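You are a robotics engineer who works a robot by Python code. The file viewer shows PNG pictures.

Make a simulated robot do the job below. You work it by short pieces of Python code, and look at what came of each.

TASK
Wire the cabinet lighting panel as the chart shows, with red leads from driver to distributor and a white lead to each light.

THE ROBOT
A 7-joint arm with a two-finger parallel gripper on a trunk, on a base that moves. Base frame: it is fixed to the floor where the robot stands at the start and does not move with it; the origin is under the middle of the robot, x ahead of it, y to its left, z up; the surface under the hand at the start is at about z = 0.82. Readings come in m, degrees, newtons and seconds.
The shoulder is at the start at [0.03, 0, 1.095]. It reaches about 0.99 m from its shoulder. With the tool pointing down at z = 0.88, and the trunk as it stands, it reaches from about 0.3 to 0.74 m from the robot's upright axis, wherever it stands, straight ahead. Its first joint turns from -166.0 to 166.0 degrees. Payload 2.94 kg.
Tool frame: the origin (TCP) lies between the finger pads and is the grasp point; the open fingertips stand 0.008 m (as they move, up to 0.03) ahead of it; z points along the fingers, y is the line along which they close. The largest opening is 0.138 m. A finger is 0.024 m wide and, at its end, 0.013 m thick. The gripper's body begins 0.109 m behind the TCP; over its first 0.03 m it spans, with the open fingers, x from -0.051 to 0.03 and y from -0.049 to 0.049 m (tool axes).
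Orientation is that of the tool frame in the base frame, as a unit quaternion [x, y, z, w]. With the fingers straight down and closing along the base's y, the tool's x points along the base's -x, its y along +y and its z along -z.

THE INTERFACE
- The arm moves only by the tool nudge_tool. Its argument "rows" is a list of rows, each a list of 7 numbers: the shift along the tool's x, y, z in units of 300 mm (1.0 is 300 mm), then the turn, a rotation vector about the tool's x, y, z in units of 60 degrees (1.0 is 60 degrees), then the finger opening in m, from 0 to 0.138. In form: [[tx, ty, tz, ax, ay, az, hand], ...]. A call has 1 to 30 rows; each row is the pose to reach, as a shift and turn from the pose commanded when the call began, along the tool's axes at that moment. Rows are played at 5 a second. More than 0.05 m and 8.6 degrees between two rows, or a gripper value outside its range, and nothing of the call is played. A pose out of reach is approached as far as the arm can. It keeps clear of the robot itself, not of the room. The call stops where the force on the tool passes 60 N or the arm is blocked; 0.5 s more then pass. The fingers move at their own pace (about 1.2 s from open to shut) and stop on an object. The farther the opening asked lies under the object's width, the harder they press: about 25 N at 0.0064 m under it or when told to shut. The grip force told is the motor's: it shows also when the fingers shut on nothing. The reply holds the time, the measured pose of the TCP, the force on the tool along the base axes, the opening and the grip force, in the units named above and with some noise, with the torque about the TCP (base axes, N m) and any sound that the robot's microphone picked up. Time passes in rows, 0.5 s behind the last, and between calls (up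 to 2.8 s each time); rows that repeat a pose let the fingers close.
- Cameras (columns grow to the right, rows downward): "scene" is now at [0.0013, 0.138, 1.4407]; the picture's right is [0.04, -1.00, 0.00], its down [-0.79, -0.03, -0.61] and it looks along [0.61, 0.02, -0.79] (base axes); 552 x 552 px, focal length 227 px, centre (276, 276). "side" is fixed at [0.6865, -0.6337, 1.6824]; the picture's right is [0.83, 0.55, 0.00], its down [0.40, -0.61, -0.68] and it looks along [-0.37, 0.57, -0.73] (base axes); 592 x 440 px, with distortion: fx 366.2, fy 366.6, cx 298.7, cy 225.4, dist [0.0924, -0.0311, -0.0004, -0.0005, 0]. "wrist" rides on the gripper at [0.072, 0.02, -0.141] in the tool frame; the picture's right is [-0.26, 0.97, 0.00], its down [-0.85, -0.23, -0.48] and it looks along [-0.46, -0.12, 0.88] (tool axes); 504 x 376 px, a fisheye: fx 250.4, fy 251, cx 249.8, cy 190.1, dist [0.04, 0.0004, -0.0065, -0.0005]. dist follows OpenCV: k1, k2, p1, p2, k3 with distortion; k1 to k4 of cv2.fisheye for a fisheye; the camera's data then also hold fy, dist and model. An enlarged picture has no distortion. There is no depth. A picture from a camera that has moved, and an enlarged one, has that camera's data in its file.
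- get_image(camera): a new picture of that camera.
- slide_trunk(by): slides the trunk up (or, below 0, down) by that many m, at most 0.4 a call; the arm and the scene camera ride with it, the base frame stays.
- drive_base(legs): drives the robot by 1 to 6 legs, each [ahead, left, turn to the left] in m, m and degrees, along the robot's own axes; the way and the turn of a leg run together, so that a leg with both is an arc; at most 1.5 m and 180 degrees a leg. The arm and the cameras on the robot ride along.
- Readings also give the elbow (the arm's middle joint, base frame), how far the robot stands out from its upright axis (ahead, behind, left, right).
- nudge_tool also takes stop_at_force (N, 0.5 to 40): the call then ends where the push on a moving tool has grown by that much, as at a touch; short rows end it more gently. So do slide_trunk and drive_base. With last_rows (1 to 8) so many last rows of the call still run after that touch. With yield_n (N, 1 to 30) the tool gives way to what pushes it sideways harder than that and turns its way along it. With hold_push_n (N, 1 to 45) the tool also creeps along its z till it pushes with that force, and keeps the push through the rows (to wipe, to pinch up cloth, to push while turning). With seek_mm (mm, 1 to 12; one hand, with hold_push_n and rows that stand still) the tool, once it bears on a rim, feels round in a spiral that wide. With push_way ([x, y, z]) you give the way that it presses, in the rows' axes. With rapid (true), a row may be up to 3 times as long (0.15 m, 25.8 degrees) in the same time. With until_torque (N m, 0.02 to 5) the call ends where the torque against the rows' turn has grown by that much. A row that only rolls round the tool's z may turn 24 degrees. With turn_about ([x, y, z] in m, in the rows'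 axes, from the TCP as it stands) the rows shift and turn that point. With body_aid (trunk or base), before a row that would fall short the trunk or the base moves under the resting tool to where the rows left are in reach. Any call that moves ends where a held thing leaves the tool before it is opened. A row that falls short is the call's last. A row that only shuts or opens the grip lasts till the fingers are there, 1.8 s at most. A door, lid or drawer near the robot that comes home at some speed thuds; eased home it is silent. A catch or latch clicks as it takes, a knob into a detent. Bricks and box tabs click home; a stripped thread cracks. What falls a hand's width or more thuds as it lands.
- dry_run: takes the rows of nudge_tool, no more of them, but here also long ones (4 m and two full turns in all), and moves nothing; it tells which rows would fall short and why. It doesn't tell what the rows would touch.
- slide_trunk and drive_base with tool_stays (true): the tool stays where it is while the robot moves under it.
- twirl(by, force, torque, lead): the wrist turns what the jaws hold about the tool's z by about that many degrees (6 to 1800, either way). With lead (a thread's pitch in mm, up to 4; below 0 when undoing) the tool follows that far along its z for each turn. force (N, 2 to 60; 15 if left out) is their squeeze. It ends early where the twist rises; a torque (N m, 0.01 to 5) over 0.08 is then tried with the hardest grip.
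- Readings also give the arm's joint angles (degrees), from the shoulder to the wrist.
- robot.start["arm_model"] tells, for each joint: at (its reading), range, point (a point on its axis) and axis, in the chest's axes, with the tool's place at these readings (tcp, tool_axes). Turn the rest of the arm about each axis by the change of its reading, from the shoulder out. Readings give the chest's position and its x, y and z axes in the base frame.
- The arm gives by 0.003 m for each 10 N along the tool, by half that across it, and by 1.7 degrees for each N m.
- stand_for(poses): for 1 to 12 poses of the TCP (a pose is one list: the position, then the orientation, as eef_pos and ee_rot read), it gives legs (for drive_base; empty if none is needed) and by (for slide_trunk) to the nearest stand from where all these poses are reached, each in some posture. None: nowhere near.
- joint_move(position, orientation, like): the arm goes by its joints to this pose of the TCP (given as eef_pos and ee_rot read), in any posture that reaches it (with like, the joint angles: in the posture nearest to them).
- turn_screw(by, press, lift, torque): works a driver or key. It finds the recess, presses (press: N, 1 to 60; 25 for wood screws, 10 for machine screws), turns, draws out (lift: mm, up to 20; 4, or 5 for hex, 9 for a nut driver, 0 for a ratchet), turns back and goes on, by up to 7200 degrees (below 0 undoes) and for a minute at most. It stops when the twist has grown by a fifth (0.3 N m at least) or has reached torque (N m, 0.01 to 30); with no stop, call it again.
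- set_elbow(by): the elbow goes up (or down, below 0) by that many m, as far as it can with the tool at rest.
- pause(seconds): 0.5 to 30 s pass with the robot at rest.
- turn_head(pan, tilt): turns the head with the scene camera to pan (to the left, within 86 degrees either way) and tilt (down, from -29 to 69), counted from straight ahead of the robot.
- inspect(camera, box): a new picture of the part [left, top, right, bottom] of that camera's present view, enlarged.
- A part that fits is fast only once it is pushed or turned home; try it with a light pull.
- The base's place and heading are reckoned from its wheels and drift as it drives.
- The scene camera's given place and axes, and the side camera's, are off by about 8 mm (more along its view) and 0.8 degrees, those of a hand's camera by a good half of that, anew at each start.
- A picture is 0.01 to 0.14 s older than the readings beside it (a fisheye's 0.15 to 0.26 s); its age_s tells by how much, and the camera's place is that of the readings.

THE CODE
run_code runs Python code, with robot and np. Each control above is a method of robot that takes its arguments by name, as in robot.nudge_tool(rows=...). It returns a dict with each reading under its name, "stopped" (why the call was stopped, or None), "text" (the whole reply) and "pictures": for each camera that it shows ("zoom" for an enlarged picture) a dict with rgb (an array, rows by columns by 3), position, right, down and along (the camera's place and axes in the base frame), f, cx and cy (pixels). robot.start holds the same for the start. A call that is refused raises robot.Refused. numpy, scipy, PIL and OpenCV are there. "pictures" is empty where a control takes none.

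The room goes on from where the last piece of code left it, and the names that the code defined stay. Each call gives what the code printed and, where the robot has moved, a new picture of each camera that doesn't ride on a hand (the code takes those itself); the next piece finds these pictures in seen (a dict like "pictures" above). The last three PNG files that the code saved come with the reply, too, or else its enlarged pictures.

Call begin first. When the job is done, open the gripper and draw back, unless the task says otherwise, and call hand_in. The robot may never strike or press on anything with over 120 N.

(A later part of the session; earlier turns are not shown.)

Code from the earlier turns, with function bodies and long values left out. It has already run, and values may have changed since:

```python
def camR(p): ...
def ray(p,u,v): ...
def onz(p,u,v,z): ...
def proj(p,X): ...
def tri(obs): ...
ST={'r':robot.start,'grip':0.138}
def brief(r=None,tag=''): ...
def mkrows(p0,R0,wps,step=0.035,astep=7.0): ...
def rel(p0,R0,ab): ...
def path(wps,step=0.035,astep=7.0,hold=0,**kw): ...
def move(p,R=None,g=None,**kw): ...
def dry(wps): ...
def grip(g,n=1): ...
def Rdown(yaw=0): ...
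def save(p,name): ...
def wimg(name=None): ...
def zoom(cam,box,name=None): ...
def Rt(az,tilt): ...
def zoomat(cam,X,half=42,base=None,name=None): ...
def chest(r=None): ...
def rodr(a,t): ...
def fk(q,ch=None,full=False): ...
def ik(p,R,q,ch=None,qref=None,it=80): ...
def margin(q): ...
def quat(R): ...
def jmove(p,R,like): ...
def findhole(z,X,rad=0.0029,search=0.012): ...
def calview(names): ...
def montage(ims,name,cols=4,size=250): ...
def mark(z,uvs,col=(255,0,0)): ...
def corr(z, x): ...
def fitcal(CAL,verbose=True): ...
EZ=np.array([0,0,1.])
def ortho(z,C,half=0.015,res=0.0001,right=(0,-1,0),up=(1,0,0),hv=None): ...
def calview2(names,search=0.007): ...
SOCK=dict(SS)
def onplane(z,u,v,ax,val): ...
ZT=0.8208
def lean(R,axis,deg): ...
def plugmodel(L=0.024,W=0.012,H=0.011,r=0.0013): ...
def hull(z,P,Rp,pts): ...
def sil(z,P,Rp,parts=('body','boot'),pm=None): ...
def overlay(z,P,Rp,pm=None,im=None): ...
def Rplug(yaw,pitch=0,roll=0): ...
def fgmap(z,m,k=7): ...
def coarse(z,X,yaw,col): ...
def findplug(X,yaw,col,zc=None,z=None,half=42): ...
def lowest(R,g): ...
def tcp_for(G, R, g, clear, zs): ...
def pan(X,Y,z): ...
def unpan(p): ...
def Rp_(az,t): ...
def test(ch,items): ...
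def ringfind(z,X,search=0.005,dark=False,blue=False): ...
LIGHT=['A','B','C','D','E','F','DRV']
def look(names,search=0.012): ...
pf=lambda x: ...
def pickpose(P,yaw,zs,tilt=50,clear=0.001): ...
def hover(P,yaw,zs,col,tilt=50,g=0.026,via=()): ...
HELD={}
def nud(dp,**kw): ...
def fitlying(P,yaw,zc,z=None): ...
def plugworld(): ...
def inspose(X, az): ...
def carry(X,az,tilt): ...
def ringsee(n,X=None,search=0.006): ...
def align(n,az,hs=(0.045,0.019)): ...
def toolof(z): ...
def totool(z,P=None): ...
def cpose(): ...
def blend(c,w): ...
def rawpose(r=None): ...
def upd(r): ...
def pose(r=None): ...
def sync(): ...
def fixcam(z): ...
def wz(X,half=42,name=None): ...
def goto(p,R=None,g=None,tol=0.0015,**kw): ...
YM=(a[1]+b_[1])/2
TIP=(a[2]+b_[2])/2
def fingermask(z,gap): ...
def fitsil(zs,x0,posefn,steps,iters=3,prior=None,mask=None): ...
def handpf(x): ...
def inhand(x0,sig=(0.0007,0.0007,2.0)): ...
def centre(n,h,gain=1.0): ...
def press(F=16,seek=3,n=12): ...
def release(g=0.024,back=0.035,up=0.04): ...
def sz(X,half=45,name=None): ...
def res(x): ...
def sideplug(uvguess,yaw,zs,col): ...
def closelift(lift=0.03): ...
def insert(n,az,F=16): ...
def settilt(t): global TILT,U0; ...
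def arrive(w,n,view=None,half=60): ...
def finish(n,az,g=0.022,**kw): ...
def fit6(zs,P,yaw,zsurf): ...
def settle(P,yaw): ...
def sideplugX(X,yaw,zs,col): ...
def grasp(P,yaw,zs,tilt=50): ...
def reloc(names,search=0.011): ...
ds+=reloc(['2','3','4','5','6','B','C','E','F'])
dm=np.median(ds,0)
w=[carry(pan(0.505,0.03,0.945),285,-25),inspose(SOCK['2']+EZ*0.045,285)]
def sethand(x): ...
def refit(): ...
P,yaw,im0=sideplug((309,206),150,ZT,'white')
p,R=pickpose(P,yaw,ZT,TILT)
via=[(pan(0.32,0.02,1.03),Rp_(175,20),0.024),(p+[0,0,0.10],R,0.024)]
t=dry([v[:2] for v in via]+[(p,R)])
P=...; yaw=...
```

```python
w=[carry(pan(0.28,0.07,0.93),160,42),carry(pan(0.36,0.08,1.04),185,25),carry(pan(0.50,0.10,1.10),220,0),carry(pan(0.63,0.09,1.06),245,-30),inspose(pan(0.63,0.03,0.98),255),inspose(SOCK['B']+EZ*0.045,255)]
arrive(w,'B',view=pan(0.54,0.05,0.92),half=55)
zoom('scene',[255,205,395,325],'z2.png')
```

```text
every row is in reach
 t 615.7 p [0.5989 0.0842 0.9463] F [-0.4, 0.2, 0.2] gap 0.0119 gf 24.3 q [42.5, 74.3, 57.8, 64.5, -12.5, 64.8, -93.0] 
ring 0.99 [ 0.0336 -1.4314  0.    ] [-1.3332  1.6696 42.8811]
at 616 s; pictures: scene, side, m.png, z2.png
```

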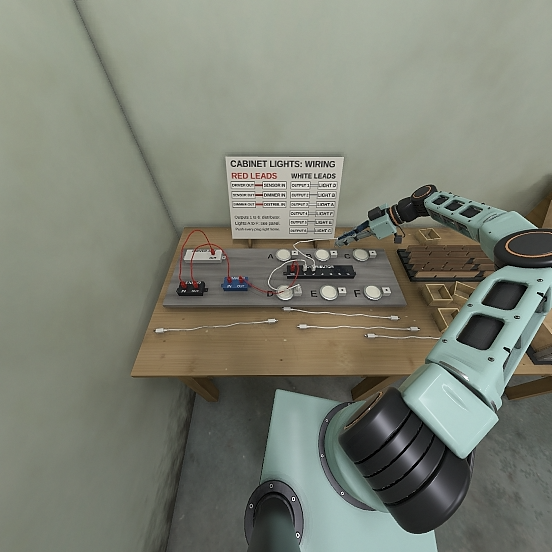

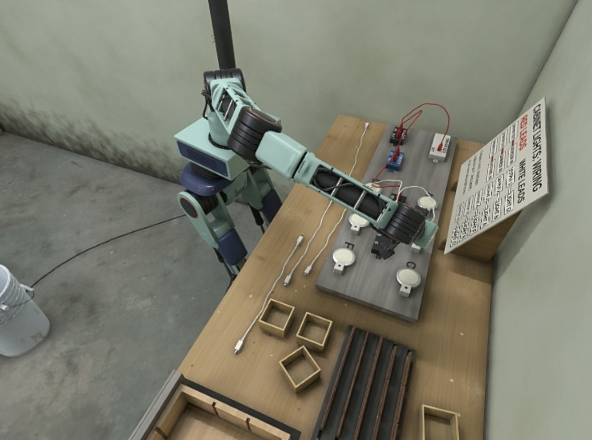

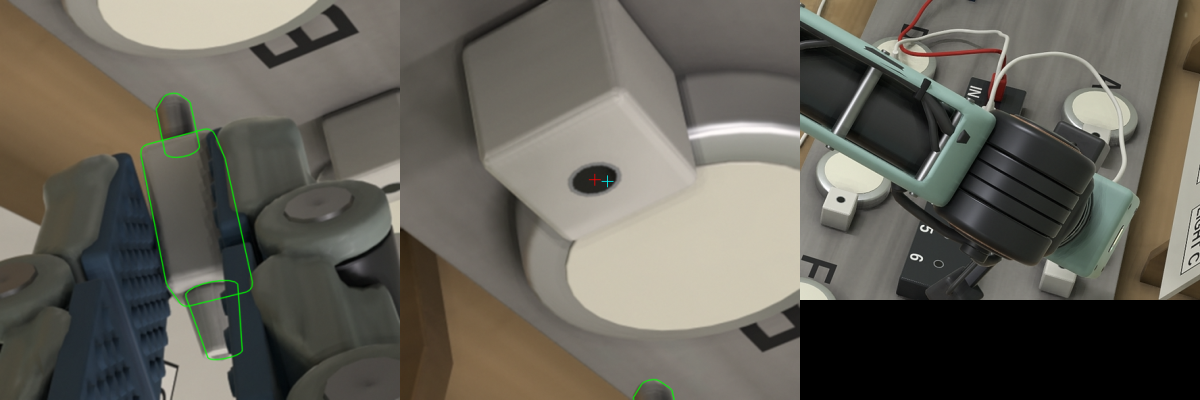

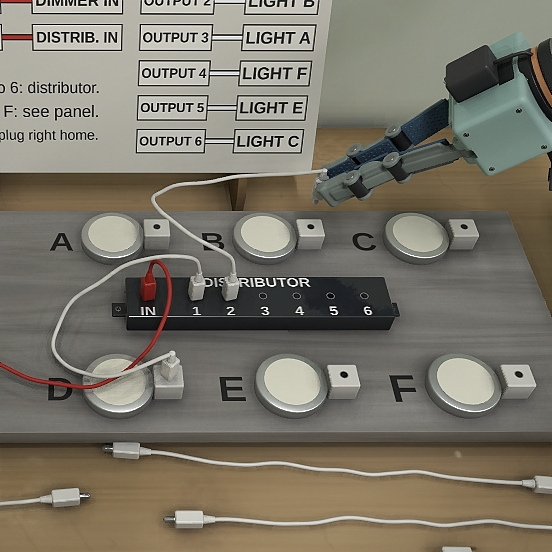

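```python
if finish('B',255):
    path([(pan(0.56,-0.10,1.03),Rp_(250,-25)),(pan(0.40,-0.18,1.07),Rp_(250,0))]);brief()
    a=sz(pan(0.55,0.08,0.9),40);b=zoom('scene',[255,215,375,325]);montage([a['rgb'],b['rgb']],'z1.png',2,560)
```

```text
ring 0.96 plug-ring (panel mm) [-0.2  3.  19.9] axis [-0.002 -0.001 -1.   ]
 ring 0.93 plug-ring (panel mm) [ 0.2 -1.7 16.4] axis [-0.002 -0.002 -1.   ]
STOPPED stopped in row 13: the force on the tool changed by as much as was asked; the commanded pose now lies on the row's line, as far along as the tool got
 first bearing [-1.   0.3  6.6] []
['mean force: [-0.61, -0.56, 7.69]', 'the tool went since the first touch: [0.0004, -0.002, -0.0072]', 'heard: snap', 'stopped in row 12: it sank and bears again, or is held from two sides; the commanded pose is now the measured one']
 end [-1.6 -0.6 -0.2]
 t 635.3 p [0.5998 0.0558 0.9661] F [-0.5, -0.8, 0.0] gap 0.0221 gf 0.1 q [44.2, 76.5, 60.1, 58.8, -11.9, 71.7, -97.4] 
 t 637.8 p [ 0.4281 -0.1028  1.0698] F [0.1, -0.3, -0.5] gap 0.0221 gf 0.1 q [60.2, 30.5, 52.0, 98.9, -26.3, 63.3, -80.5]
at 638 s; pictures: scene, side, m.png, z1.png
```

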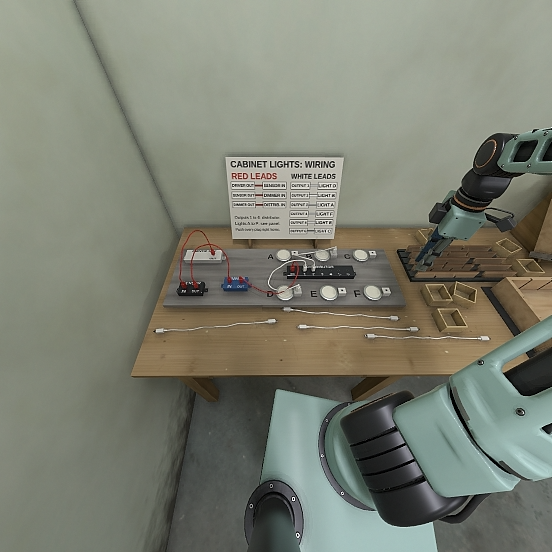

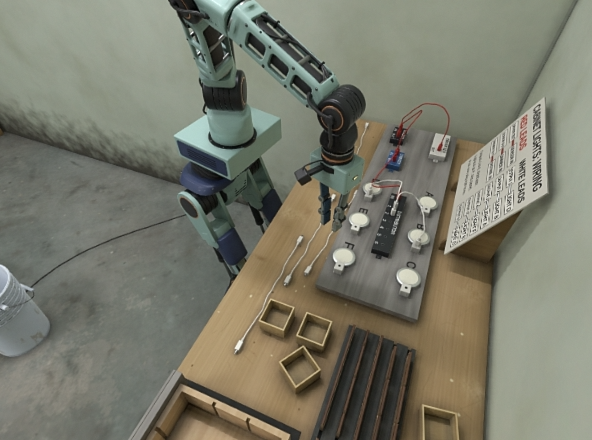

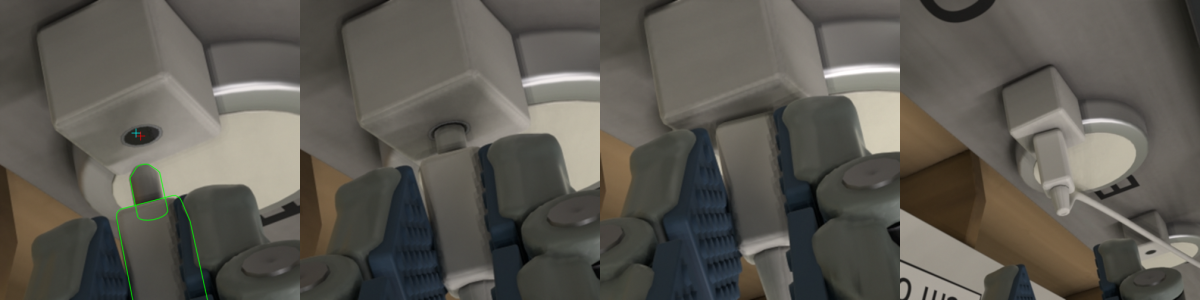

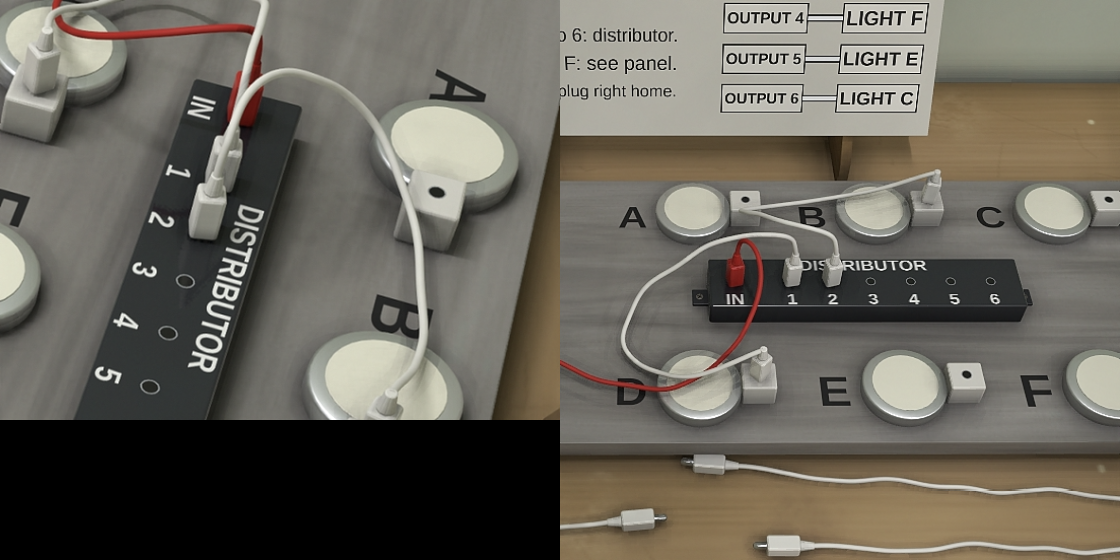

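```python
settilt(48)
P,yaw,im0=sideplugX((0.342,-0.18),270,ZT,'white')
p,R=pickpose(P,yaw,ZT,TILT)
via=[(pan(0.345,-0.17,1.02),Rp_(262,25),0.024),(p+[0,0,0.09],R,0.024)]
t=dry([v[:2] for v in via]+[(p,R)]);print(t)
if 'every' in t:
    P,yaw,im=hover(P,yaw,ZT,'white',TILT,g=0.024,via=via);montage([im0,im],'m.png',2,400)
```

```text
side: plug [ 0.344  -0.1914  0.8267] -95.3 0.76
every row is in reach
plug [ 0.347  -0.193   0.8267] -95.4 0.85
 t 640.8 p [ 0.3698 -0.0775  0.8831] F [-0.4, 0.8, 0.0] gap 0.0241 gf 0.0 q [17.9, 49.2, 28.6, 124.4, -89.2, 68.8, -12.3]
at 641 s; pictures: scene, side, m.png
```

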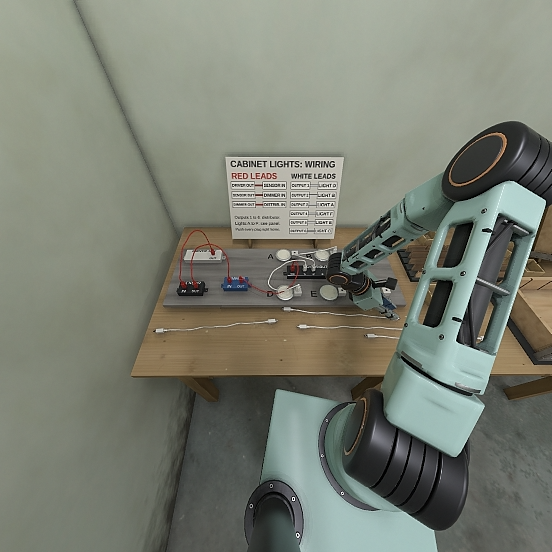

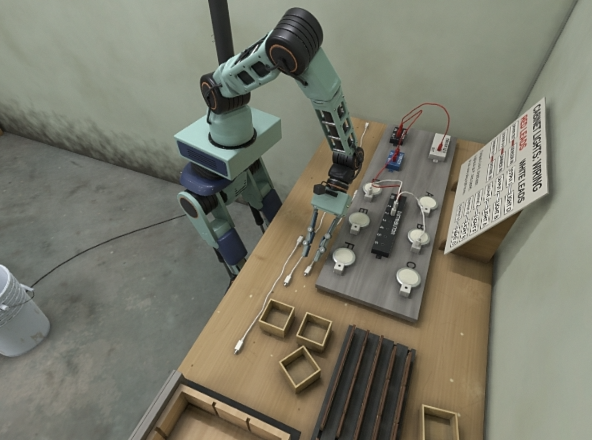

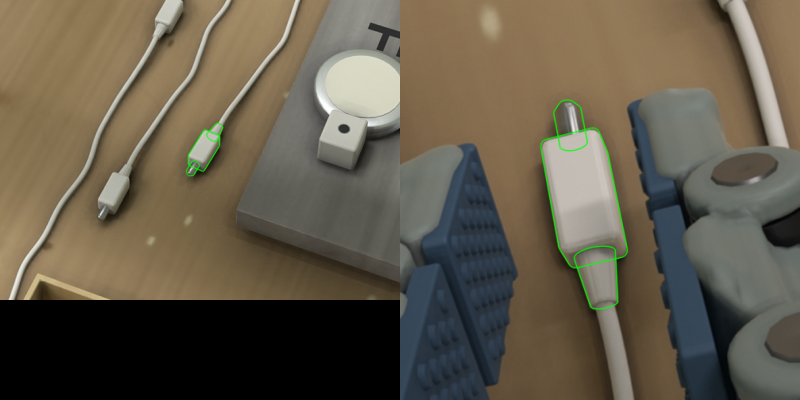

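```python
i1=grasp(P,yaw,ZT,TILT);i2=closelift()
w=[carry(pan(0.345,-0.13,1.0),268,40),carry(pan(0.35,-0.04,1.12),270,30),carry(pan(0.35,-0.02,1.20),270,20),carry(pan(0.235,-0.04,1.20),275,15)]
t=dry(w);print(t)
if 'every' in t:
    path(w,step=0.010,astep=3);brief();upd(robot.pause(seconds=5))
montage([i1,i2],'m.png',2,300)
```

```text
STOPPED stopped in row 8: the force on the tool changed by as much as was asked; the commanded pose now lies on the row's line, as far along as the tool got
touch at 0.8212 expected 0.8208
before closing: in tool [ 0.0049 -0.0004  0.0387] u0 -0.0197 lat -0.0004 dir [0.6649 0.0012 0.7469] 0.82
closed: gap 0.0119 force 25.1 F [0.1, 0.7, 0.0]
in hand [ 0.0045  0.0003  0.0386 41.6597 -0.3011] 0.43 was [ 0.0049 -0.0001  0.0387 41.6733  0.    ] gap 0.0119 25.1
finger corner behind front face by 3.4 mm
every row is in reach
 t 662.2 p [0.2363 0.0195 1.2347] F [0.7, 0.0, -0.4] gap 0.0119 gf 25.2 q [-10.3, -23.0, -4.6, 121.1, -16.7, 79.8, -96.7]
at 668 s; pictures: scene, side, m.png
```

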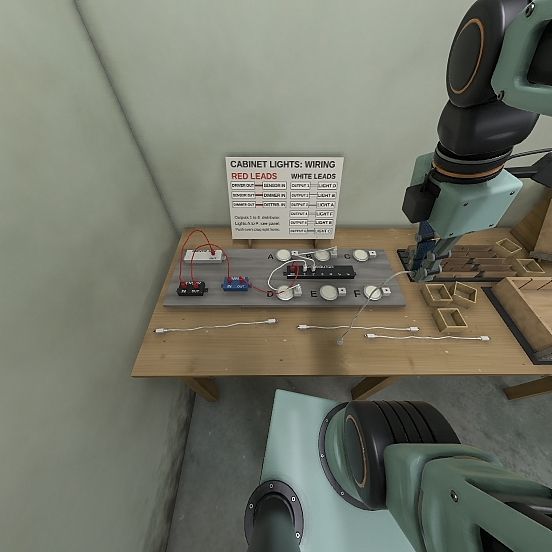

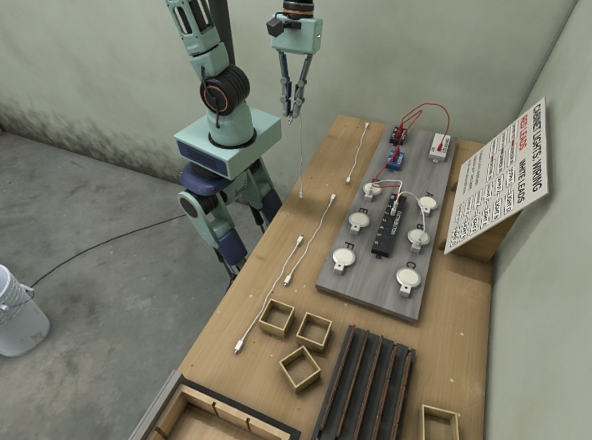

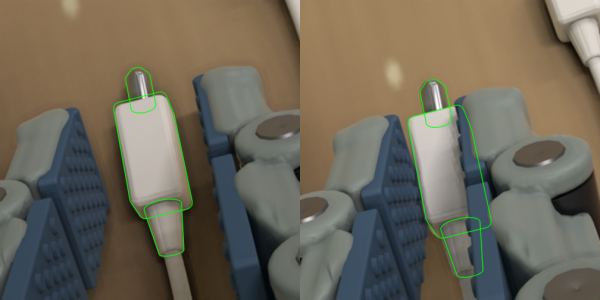

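```python
w=[carry(pan(0.225,-0.04,1.16),275,15),carry(pan(0.26,-0.035,1.135),276,15),carry(pan(0.33,-0.03,1.09),278,12),carry(pan(0.42,-0.01,1.02),280,0),carry(pan(0.495,0.02,0.955),283,-25),inspose(SOCK['3']+EZ*0.045,280)]
arrive(w,'3',view=pan(0.38,0.04,0.87),half=65)
```

```text
every row is in reach
 t 676.6 p [0.5084 0.1281 0.9495] F [0.6, -0.3, -0.5] gap 0.0119 gf 25.0 q [14.6, 55.7, 6.7, 73.6, 30.5, 76.9, -134.1] 
ring 0.92 [-0.5198  1.0148  0.    ] [-1.349  -0.2711 45.3845]
at 677 s; pictures: scene, side, m.png
```

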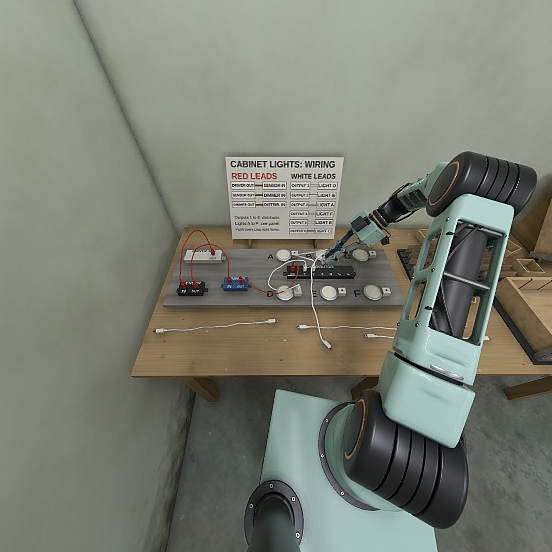

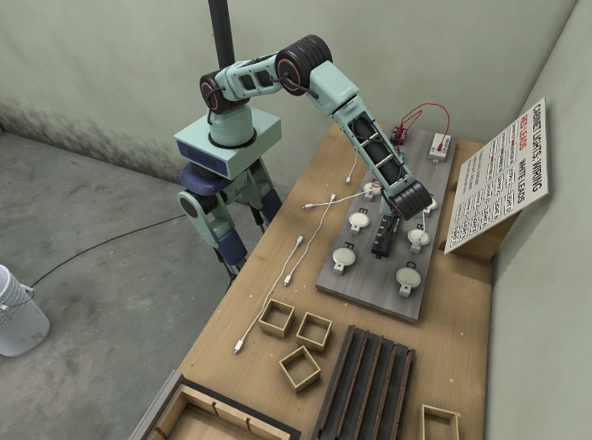

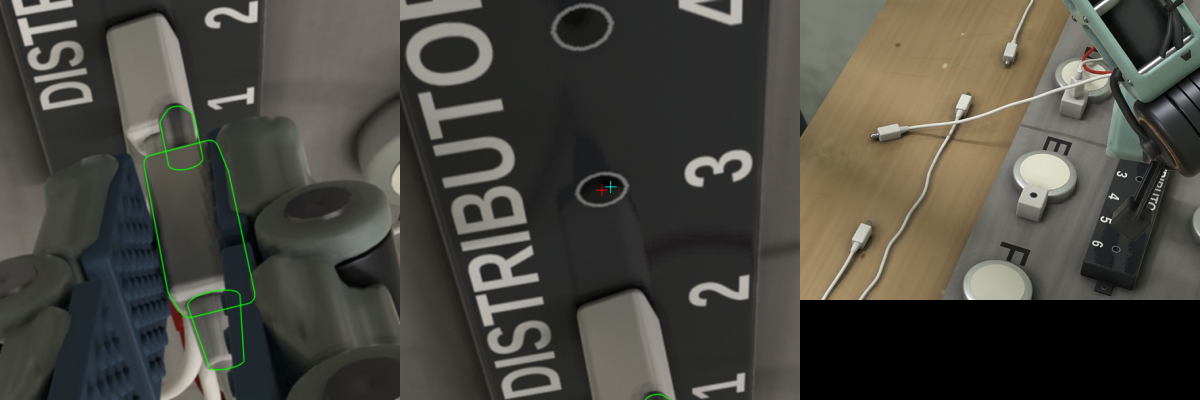

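```python
if finish('3',280):
    path([(pan(0.50,-0.01,1.03),Rp_(270,-25)),(pan(0.38,-0.05,1.06),Rp_(225,0))]);brief()
    settilt(46)
    P,yaw,im0=sideplug((307,207),215,ZT,'white')
    p,R=pickpose(P,yaw,ZT,TILT)
    via=[(pan(0.31,0.02,1.03),Rp_(215,20),0.024),(p+[0,0,0.10],R,0.024)]
    t=dry([v[:2] for v in via]+[(p,R)]);print(t)
    if 'every' in t:
        P,yaw,im=hover(P,yaw,ZT,'white',TILT,g=0.024,via=via);montage([im0,im],'z1.png',2,400)
```

```text
ring 0.87 plug-ring (panel mm) [ 0.5  3.2 17.2] axis [-0.002 -0.004 -1.   ]
 ring 0.89 plug-ring (panel mm) [ 0.3 -0.5 15.8] axis [-0.004 -0.005 -1.   ]
STOPPED stopped in row 12: the force on the tool changed by as much as was asked; the commanded pose now lies on the row's line, as far along as the tool got
 first bearing [ 0.9 -0.1  6.8] []
['mean force: [1.17, 0.33, 7.46]', 'the tool went since the first touch: [-0.0008, -0.0033, -0.0061]', 'heard: snap', 'stopped in row 12: it sank and bears again, or is held from two sides; the commanded pose is now the measured one']
 end [ 0.1 -3.  -0.2]
 t 695.5 p [0.5158 0.1021 0.9697] F [0.4, 0.1, 1.0] gap 0.0217 gf 0.1 q [17.3, 54.7, 6.9, 71.6, 30.1, 79.5, -133.4] 
 t 698.1 p [0.3853 0.0187 1.0601] F [-0.3, 0.4, 0.2] gap 0.0217 gf 0.0 q [-4.7, 12.6, -13.6, 114.2, 4.0, 53.2, -66.6] 
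side: plug [0.2438 0.0547 0.8267] -140.6 0.8
every row is in reach
plug [0.2436 0.0526 0.8267] -140.3 0.82
 t 701.6 p [0.2585 0.1334 0.8841] F [0.0, 1.1, 0.3] gap 0.024 gf 0.2 q [-33.9, 49.1, -8.0, 108.0, -11.7, 66.7, -14.9]
at 702 s; pictures: scene, side, m.png, z1.png
```

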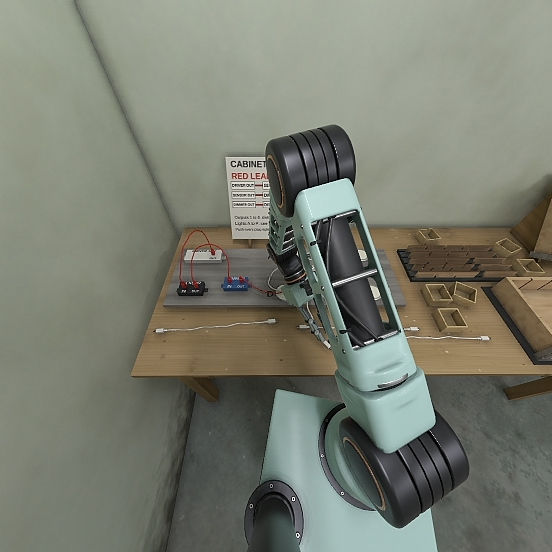

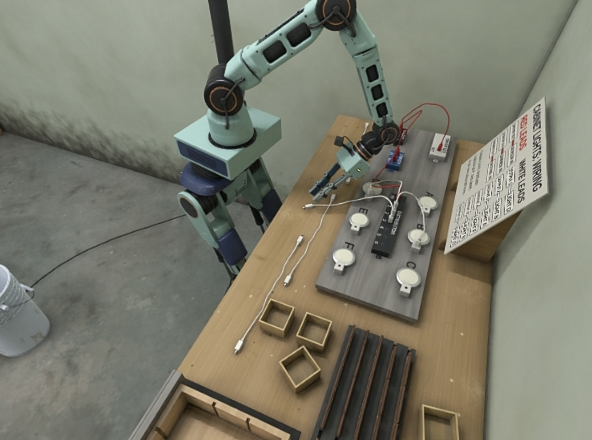

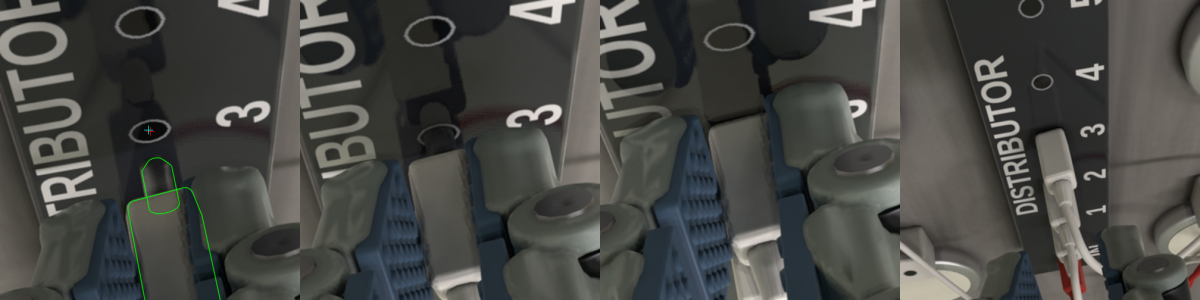

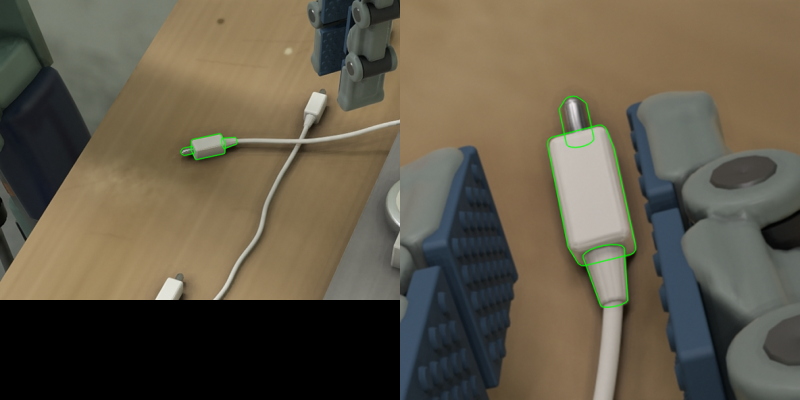

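```python
i1=grasp(P,yaw,ZT,TILT);i2=closelift(0.025);montage([i1,i2],'z0.png',2,300)
w=[carry(pan(0.285,0.06,0.94),215,40),carry(pan(0.37,0.08,1.05),185,22),carry(pan(0.49,0.11,1.10),145,0),carry(pan(0.60,0.17,1.06),112,-28),inspose(pan(0.62,0.17,0.98),100),inspose(SOCK['A']+EZ*0.045,100)]
arrive(w,'A',view=pan(0.56,0.08,0.92),half=45)
zoom('scene',[255,205,395,325],'z2.png')
```

```text
STOPPED stopped in row 7: the force on the tool changed by as much as was asked; the commanded pose now lies on the row's line, as far along as the tool got
touch at 0.8217 expected 0.8208
before closing: in tool [0.0059 0.0004 0.0383] u0 -0.0203 lat 0.0005 dir [0.6992 0.0005 0.7149] 0.77
closed: gap 0.0122 force 24.9 F [0.5, 0.1, -0.3]
in hand [ 0.0056 -0.0007  0.0381 44.1598  0.6503] 0.1 was [ 0.0059 -0.0001  0.0383 44.3647  0.    ] gap 0.0 19.8
finger corner behind front face by 3.2 mm
every row is in reach
STOPPED stopped in row 2: the held thing left the tool; the commanded pose is now the measured one
 t 710.3 p [0.2516 0.1247 0.8752] F [0.8, 0.0, 0.6] gap 0.0 gf 19.9 q [-34.6, 49.2, -9.2, 110.8, -11.9, 63.2, -15.2] STOP:stopped in row 2: the held thing left the tool; the commanded pose is now the measured one
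Traceback (most recent call last):
  File "code37", line 4, in ringsee
    z=wz(X+EZ*0.004,half=34); Y,sc,im=ringfind(z,X,search,dark=n not in LIGHT)
                                      ~~~~~~~~^^^^^^^^^^^^^^^^^^^^^^^^^^^^^^^^
  File "code32", line 3, in ringfind
    res=0.0001; im,f=ortho(z,X,search+0.006,res)
                     ~~~~~^^^^^^^^^^^^^^^^^^^^^^
  File "code13", line 10, in ortho
    uv=proj(z,X.reshape(-1,3)).reshape(2*m+1,2*n+1,2).astype(np.float32)
       ~~~~^^^^^^^^^^^^^^^^^^^
  File "code3", line 18, in proj
    X=np.atleast_2d(X); c=(X-p['position'])@camR(p)
                             ~^^^^^^^^^^^^
TypeError: 'NoneType' object is not subscriptable
at 710 s; pictures: scene, side, z0.png
```

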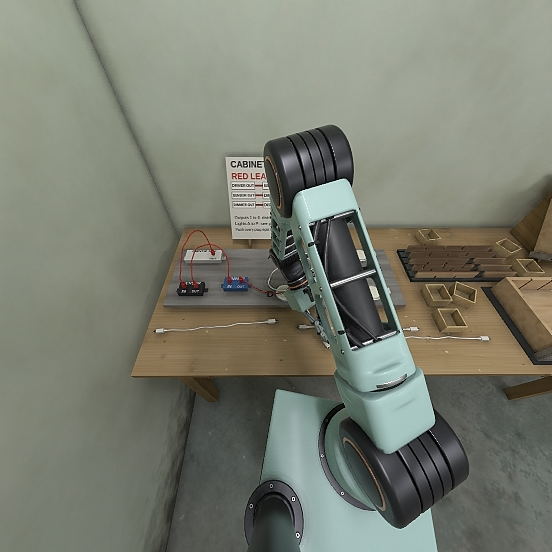

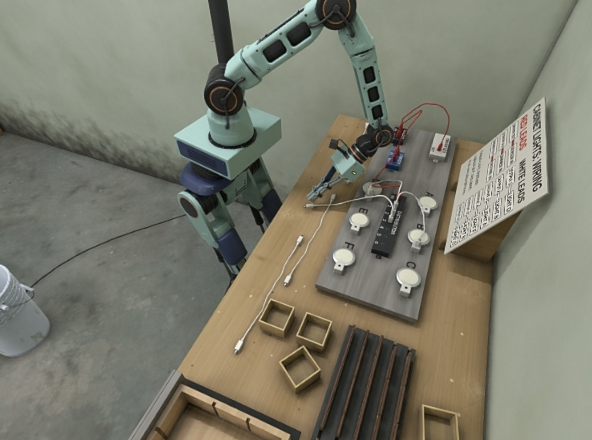

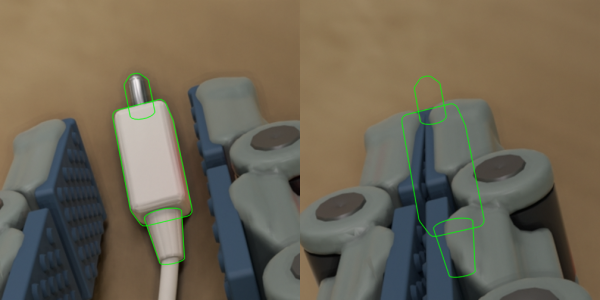

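```python
grip(0.026,3)
P,yaw,im0=sideplug((307,207),215,ZT,'white')
P,yaw,im=hover(P,yaw,ZT,'white',TILT,g=0.026)
zw=wz(P-Rplug(yaw)[:,0]*0.012);x1,f1=fit6([zw],P,yaw,ZT)
montage([sz(P,16)['rgb'],zw['rgb'],sz(SOCK['3']+EZ*0.02,25)['rgb']],'m.png',3,420)
```

```text
side: plug [0.2456 0.0583 0.8267] -143.1 0.74
plug [0.2454 0.0579 0.8267] -147.8 0.79
 t 712.0 p [0.2619 0.1368 0.8832] F [0.3, 0.7, 0.4] gap 0.0261 gf 0.1 q [-33.7, 49.8, -8.8, 106.7, -9.8, 67.6, -14.9] 
fit6 [0.2458 0.0579 0.8276] -147.6 pitch -1.3 roll 6.0 0.82
at 712 s; pictures: scene, side, m.png
```

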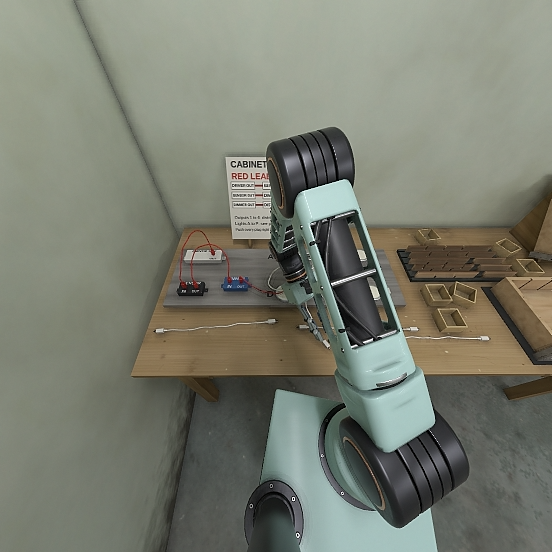

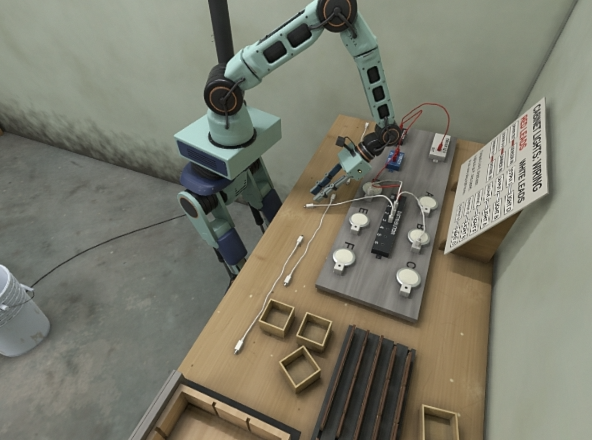

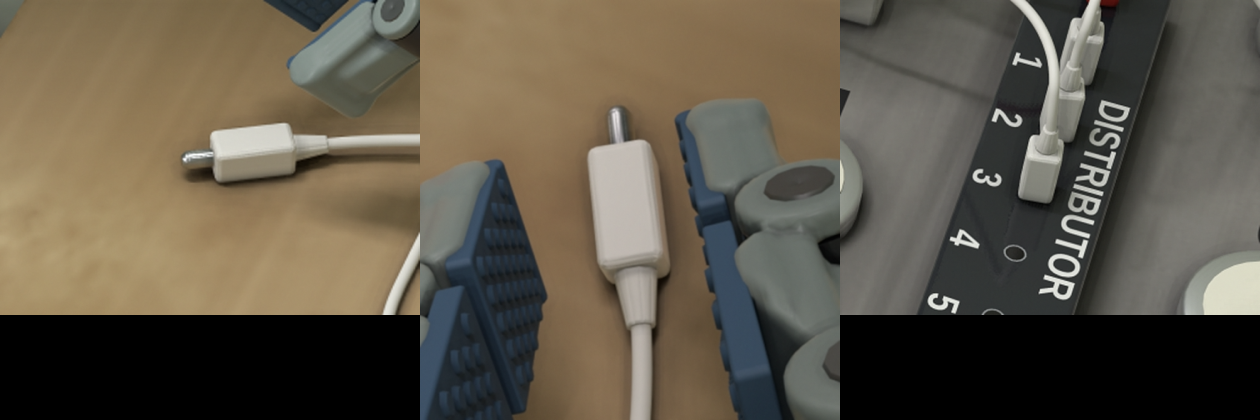

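```python
def closelift(lift=0.03):
    grip(0.014,2)
    for k in range(4):
        r=grip(0.0,5); print('closed: gap',r['finger_gap'],'force',r['finger_force'],'F',r['contact_force'])
        if r['finger_gap']<0.0128 and r['finger_force']>22: break
        if r['finger_gap']>=0.0128: nud([0,0,0.0008],hold=1)
    else: raise RuntimeError('grip odd')
    if r['finger_gap']<0.0108: raise RuntimeError('grip too narrow')
    r=nud([0,0,0.006],step=0.0015,hold=1); print(' low lift',r['finger_gap'],r['finger_force'])
    r=nud([0,0,lift-0.006],step=0.005,hold=2)
    x,s,im,(Pt,Rtl,_)=inhand(HELD['x0']); print('in hand',x,round(s,2),'was',HELD['x0'],'gap',ST['r']['finger_gap'],ST['r']['finger_force'])
    print('finger corner behind front face by',round((Pt-np.array([0.012,YM,TIP]))@Rtl[:,0]*1000,1),'mm')
    HELD.update(x=x,P=Pt,R=Rtl)
    if r['finger_gap']<0.0108 or np.linalg.norm(x[:3]-HELD['x0'][:3])>0.0015: save(im,'m.png'); raise RuntimeError('slipped')
    return im
def arrive(w,n,view=None,half=60):
    t=dry(w);print(t)
    if 'every' not in t: raise RuntimeError('reach')
    r=path(w,step=0.012,astep=4);brief()
    if r['stopped']: raise RuntimeError('stopped')
    i0=refit()
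    Y,sc,o,z=ringsee(n);print('ring',round(sc,2),unpan(Y-SOCK[n])*1000,unpan(plugworld()[0]-Y)*1000)
    montage([i0,o,sz(SOCK[n]+EZ*0.03 if view is None else view,half)['rgb']],'m.png',3,400)
i1=grasp(P,yaw,ZT,TILT);i2=closelift(0.025);montage([i1,i2,sz(plugworld()[0],16)['rgb']],'z0.png',3,400)
```

```text
STOPPED stopped in row 7: the force on the tool changed by as much as was asked; the commanded pose now lies on the row's line, as far along as the tool got
touch at 0.8221 expected 0.8208
before closing: in tool [ 0.0057 -0.0016  0.0382] u0 -0.0201 lat -0.0014 dir [ 0.699  -0.0126  0.715 ] 0.76
closed: gap 0.0122 force 25.0 F [-0.4, 0.5, -0.5]
 low lift 0.0122 24.9
in hand [ 0.0053  0.0002  0.0381 44.5213 -0.1113] 0.43 was [ 0.0057 -0.0001  0.0382 44.3527  0.    ] gap 0.0122 25.2
finger corner behind front face by 3.0 mm
at 722 s; pictures: scene, side, z0.png
```

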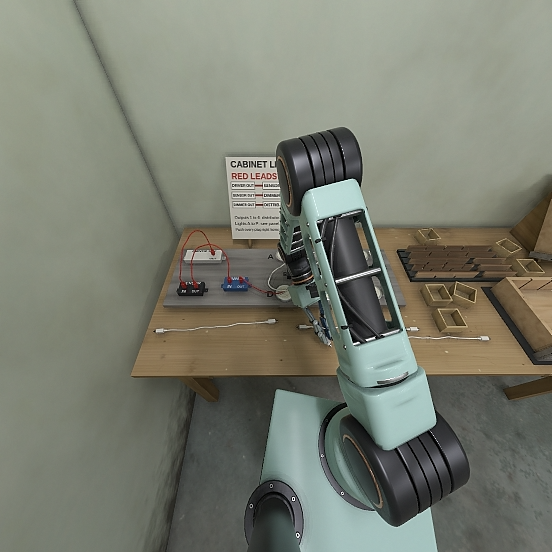

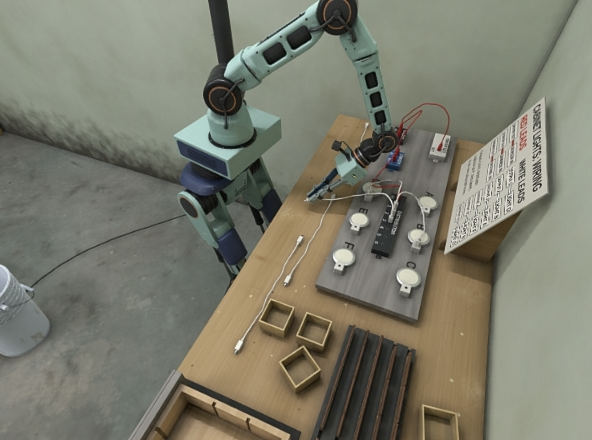

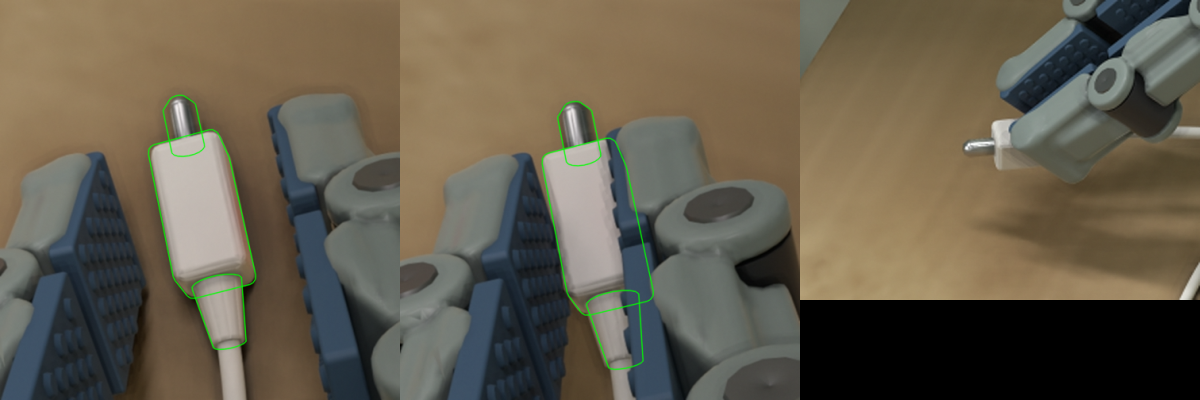

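```python
w=[carry(pan(0.285,0.06,0.94),210,40),carry(pan(0.37,0.08,1.05),185,22),carry(pan(0.49,0.11,1.10),145,0),carry(pan(0.60,0.17,1.06),112,-28),inspose(pan(0.62,0.17,0.98),100),inspose(SOCK['A']+EZ*0.045,100)]
arrive(w,'A',view=pan(0.56,0.08,0.92),half=45)
```

```text
every row is in reach
 t 735.1 p [0.5608 0.2802 0.9473] F [0.7, 0.1, -1.0] gap 0.0122 gf 25.0 q [-54.5, 68.6, -38.3, 60.1, -8.2, 69.1, 107.4] 
ring 0.99 [-1.1503 -0.6977  0.    ] [-1.9685  1.7763 44.0367]
at 735 s; pictures: scene, side, m.png
```

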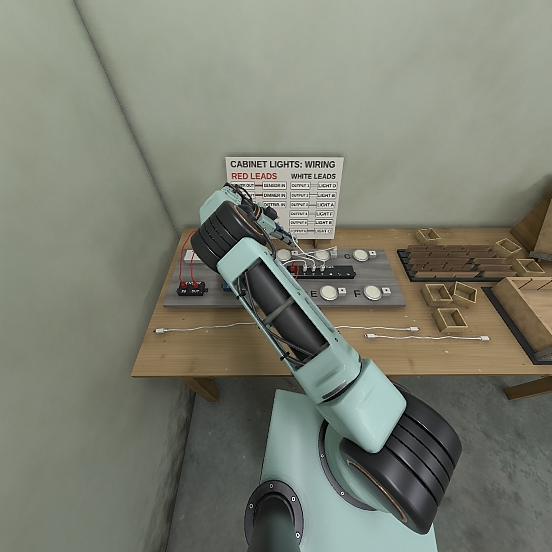

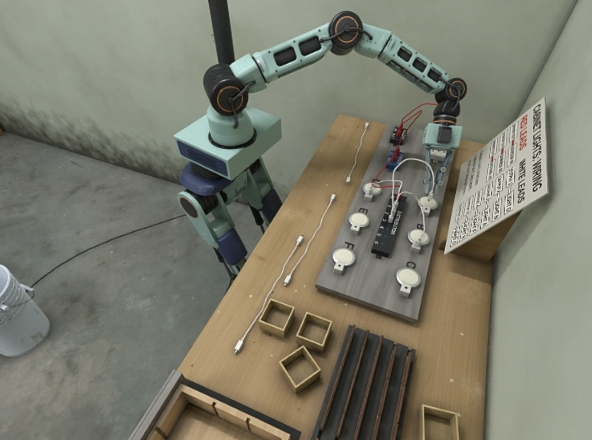

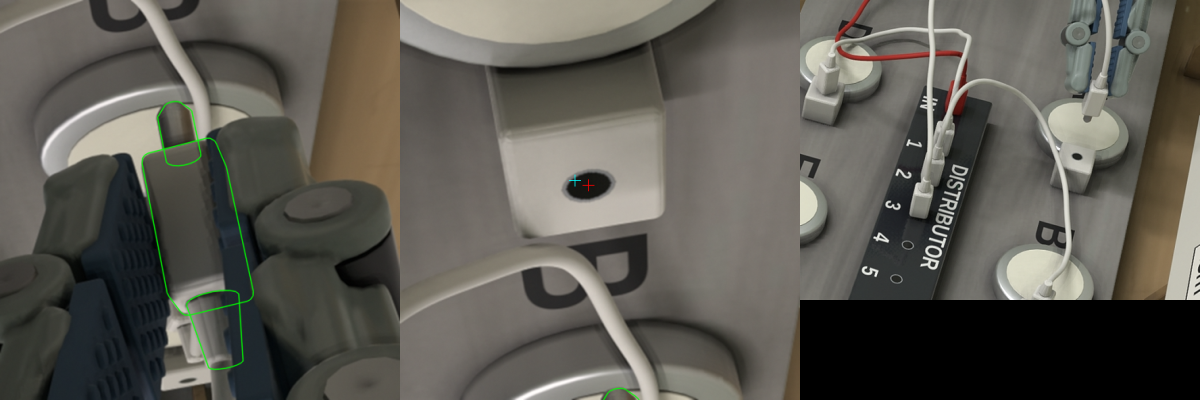

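```python
if finish('A',100):
    path([(pan(0.58,0.24,1.10),Rp_(105,-25)),(pan(0.42,0.10,1.15),Rp_(150,-5)),(pan(0.36,-0.15,1.10),Rp_(200,0))]);brief()
    a=sz(pan(0.53,0.06,0.92),50);b=zoom('scene',[255,205,395,335]);montage([a['rgb'],b['rgb']],'z1.png',2,560)
```

```text
ring 0.96 plug-ring (panel mm) [ 0.9 -1.2 19.4] axis [ 0.003 -0.    -1.   ]
 ring 0.94 plug-ring (panel mm) [-0.3  1.9 17. ] axis [ 0.004 -0.    -1.   ]
STOPPED stopped in row 11: the force on the tool changed by as much as was asked; the commanded pose now lies on the row's line, as far along as the tool got
 first bearing [0.6 1.5 6.9] []
['mean force: [0.25, 1.29, 7.28]', 'the tool went since the first touch: [-0.0015, 0.002, -0.0063]', 'heard: snap', 'stopped in row 12: it sank and bears again, or is held from two sides; the commanded pose is now the measured one']
 end [-0.5  3.7 -0.3]
 t 757.3 p [0.5511 0.3058 0.9647] F [-0.1, -0.1, -1.3] gap 0.022 gf 0.1 q [-56.7, 67.3, -38.4, 59.1, -8.6, 71.8, 107.8] 
 t 762.1 p [ 0.3816 -0.0821  1.1012] F [-0.4, -0.4, 0.5] gap 0.022 gf 0.1 q [-10.3, 15.0, -36.2, 106.4, 10.1, 61.8, -60.4]
at 762 s; pictures: scene, side, m.png, z1.png
```

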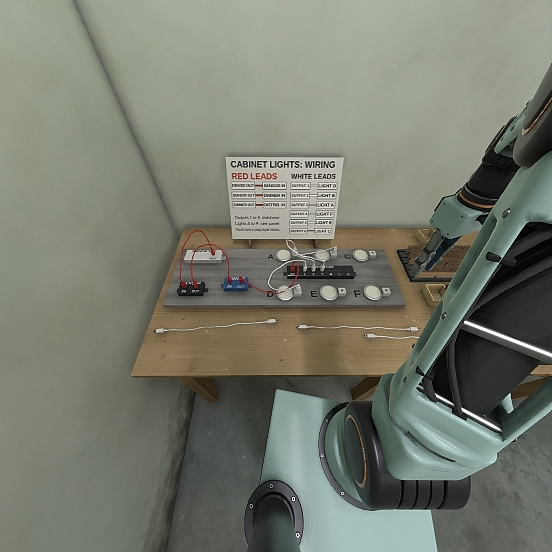

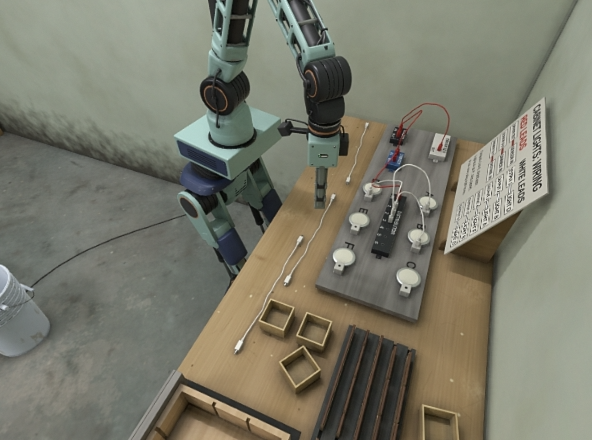

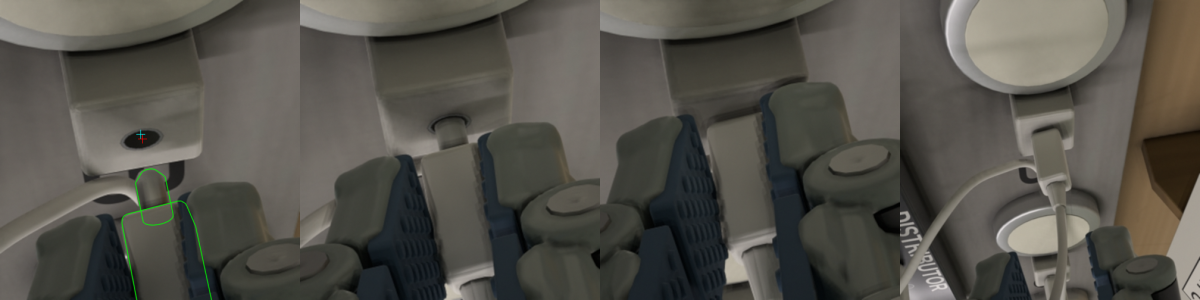

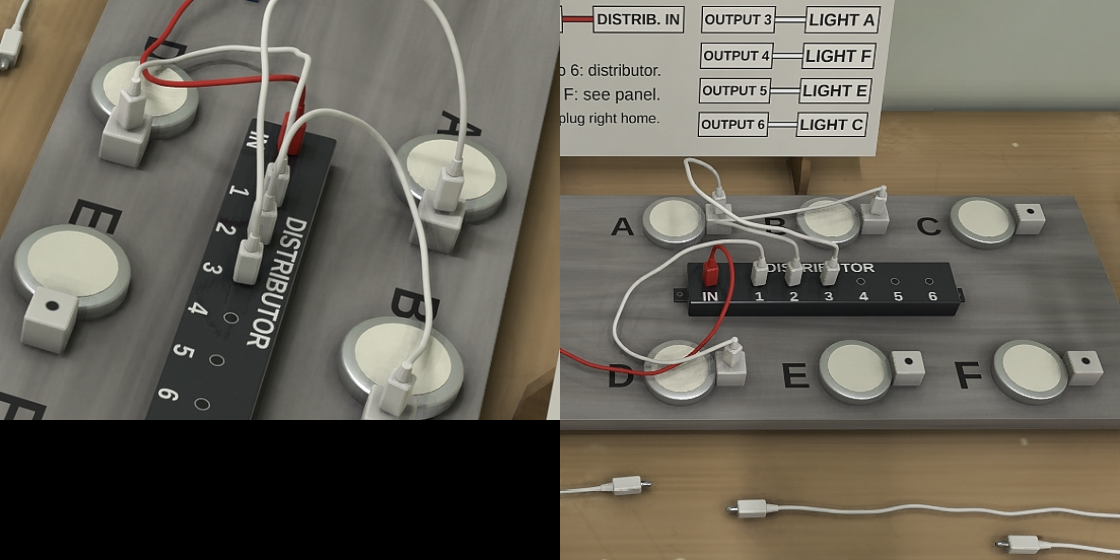

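```python
settilt(50)
P,yaw,im0=sideplugX((0.303,-0.225),270,ZT,'white')
p,R=pickpose(P,yaw,ZT,TILT)
via=[(pan(0.31,-0.2,1.02),Rp_(250,25),0.022),(p+[0,0,0.09],R,0.022)]
t=dry([v[:2] for v in via]+[(p,R)]);print(t)
if 'every' in t:
    P,yaw,im=hover(P,yaw,ZT,'white',TILT,g=0.022,via=via);montage([im0,im],'m.png',2,400)
```

```text
side: plug [ 0.3043 -0.2433  0.8267] -91.4 0.75
every row is in reach
plug [ 0.3078 -0.2452  0.8267] -90.9 0.82
 t 765.9 p [ 0.3375 -0.1351  0.8812] F [-0.3, -0.5, -1.0] gap 0.022 gf 0.1 q [-49.3, 65.5, -52.6, 132.8, -45.6, 4.3, -36.3]
at 766 s; pictures: scene, side, m.png
```

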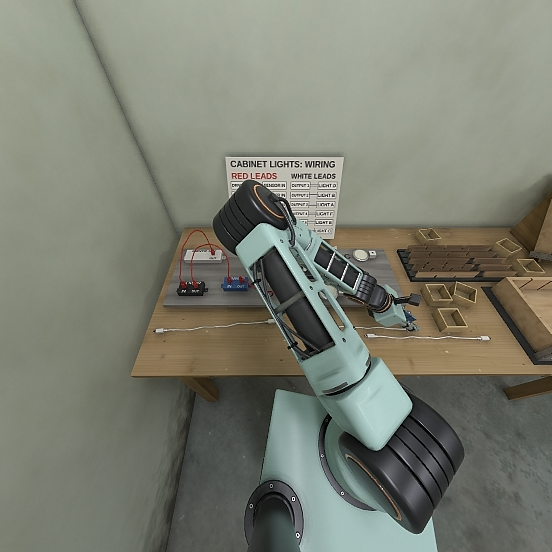

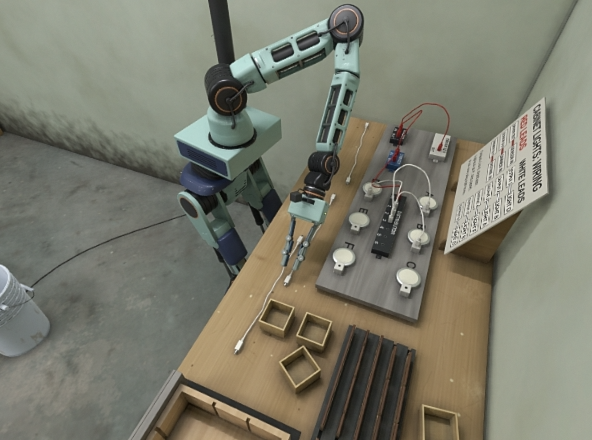

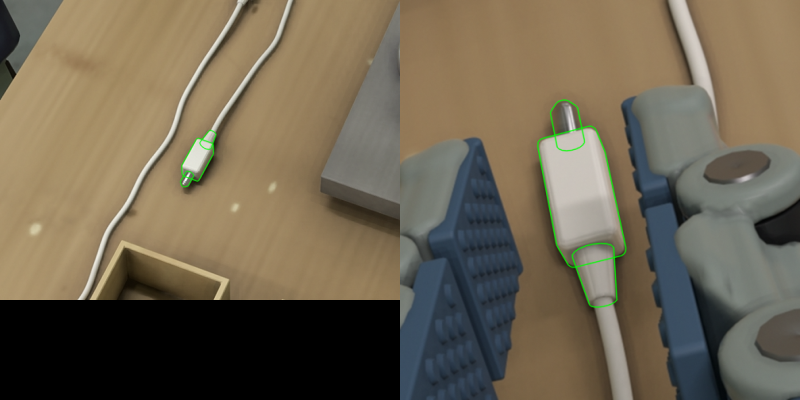

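```python
r=upd(robot.set_elbow(by=0.2));brief();print(r['elbow'])
P,yaw,im=hover(P,yaw,ZT,'white',TILT,g=0.021)
i1=grasp(P,yaw,ZT,TILT);i2=closelift()
w=[carry(pan(0.31,-0.17,1.0),268,40),carry(pan(0.315,-0.04,1.12),270,30),carry(pan(0.30,0.0,1.20),270,20),carry(pan(0.24,0.0,1.20),275,15)]
t=dry(w);print(t)
if 'every' in t:
    path(w,step=0.010,astep=3);brief();upd(robot.pause(seconds=5))
montage([i1,i2],'m.png',2,300)
```

```text
t 767.7 p [ 0.3378 -0.1355  0.8817] F [0.6, -0.2, 0.2] gap 0.022 gf 0.1 q [-15.2, 45.8, -16.0, 132.4, -92.4, 38.6, -3.6] 
[0.2471, 0.1359, 1.3964]
plug [ 0.307  -0.2456  0.8267] -91.0 0.83
 t 769.2 p [ 0.3405 -0.1373  0.8816] F [-0.2, -0.9, 0.8] gap 0.0206 gf 0.1 q [-15.3, 46.0, -16.4, 132.7, -94.3, 38.2, -1.8] 
STOPPED stopped in row 7: the force on the tool changed by as much as was asked; the commanded pose now lies on the row's line, as far along as the tool got
touch at 0.8213 expected 0.8208
before closing: in tool [ 0.0041 -0.      0.0388] u0 -0.019 lat -0.0 dir [0.6415 0.0022 0.7671] 0.8
closed: gap 0.012 force 25.1 F [0.1, -0.2, -0.1]
 low lift 0.012 25.1
in hand [ 0.0038  0.0002  0.0388 40.0521  0.2668] 0.5 was [ 0.0041 -0.0001  0.0388 39.9033  0.    ] gap 0.012 25.2
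finger corner behind front face by 3.4 mm
every row is in reach
 t 790.6 p [0.2329 0.0564 1.2362] F [0.3, 0.5, -0.3] gap 0.012 gf 25.0 q [-20.2, -22.5, -5.2, 120.7, -17.3, 82.3, -87.7]
at 796 s; pictures: scene, side, m.png
```

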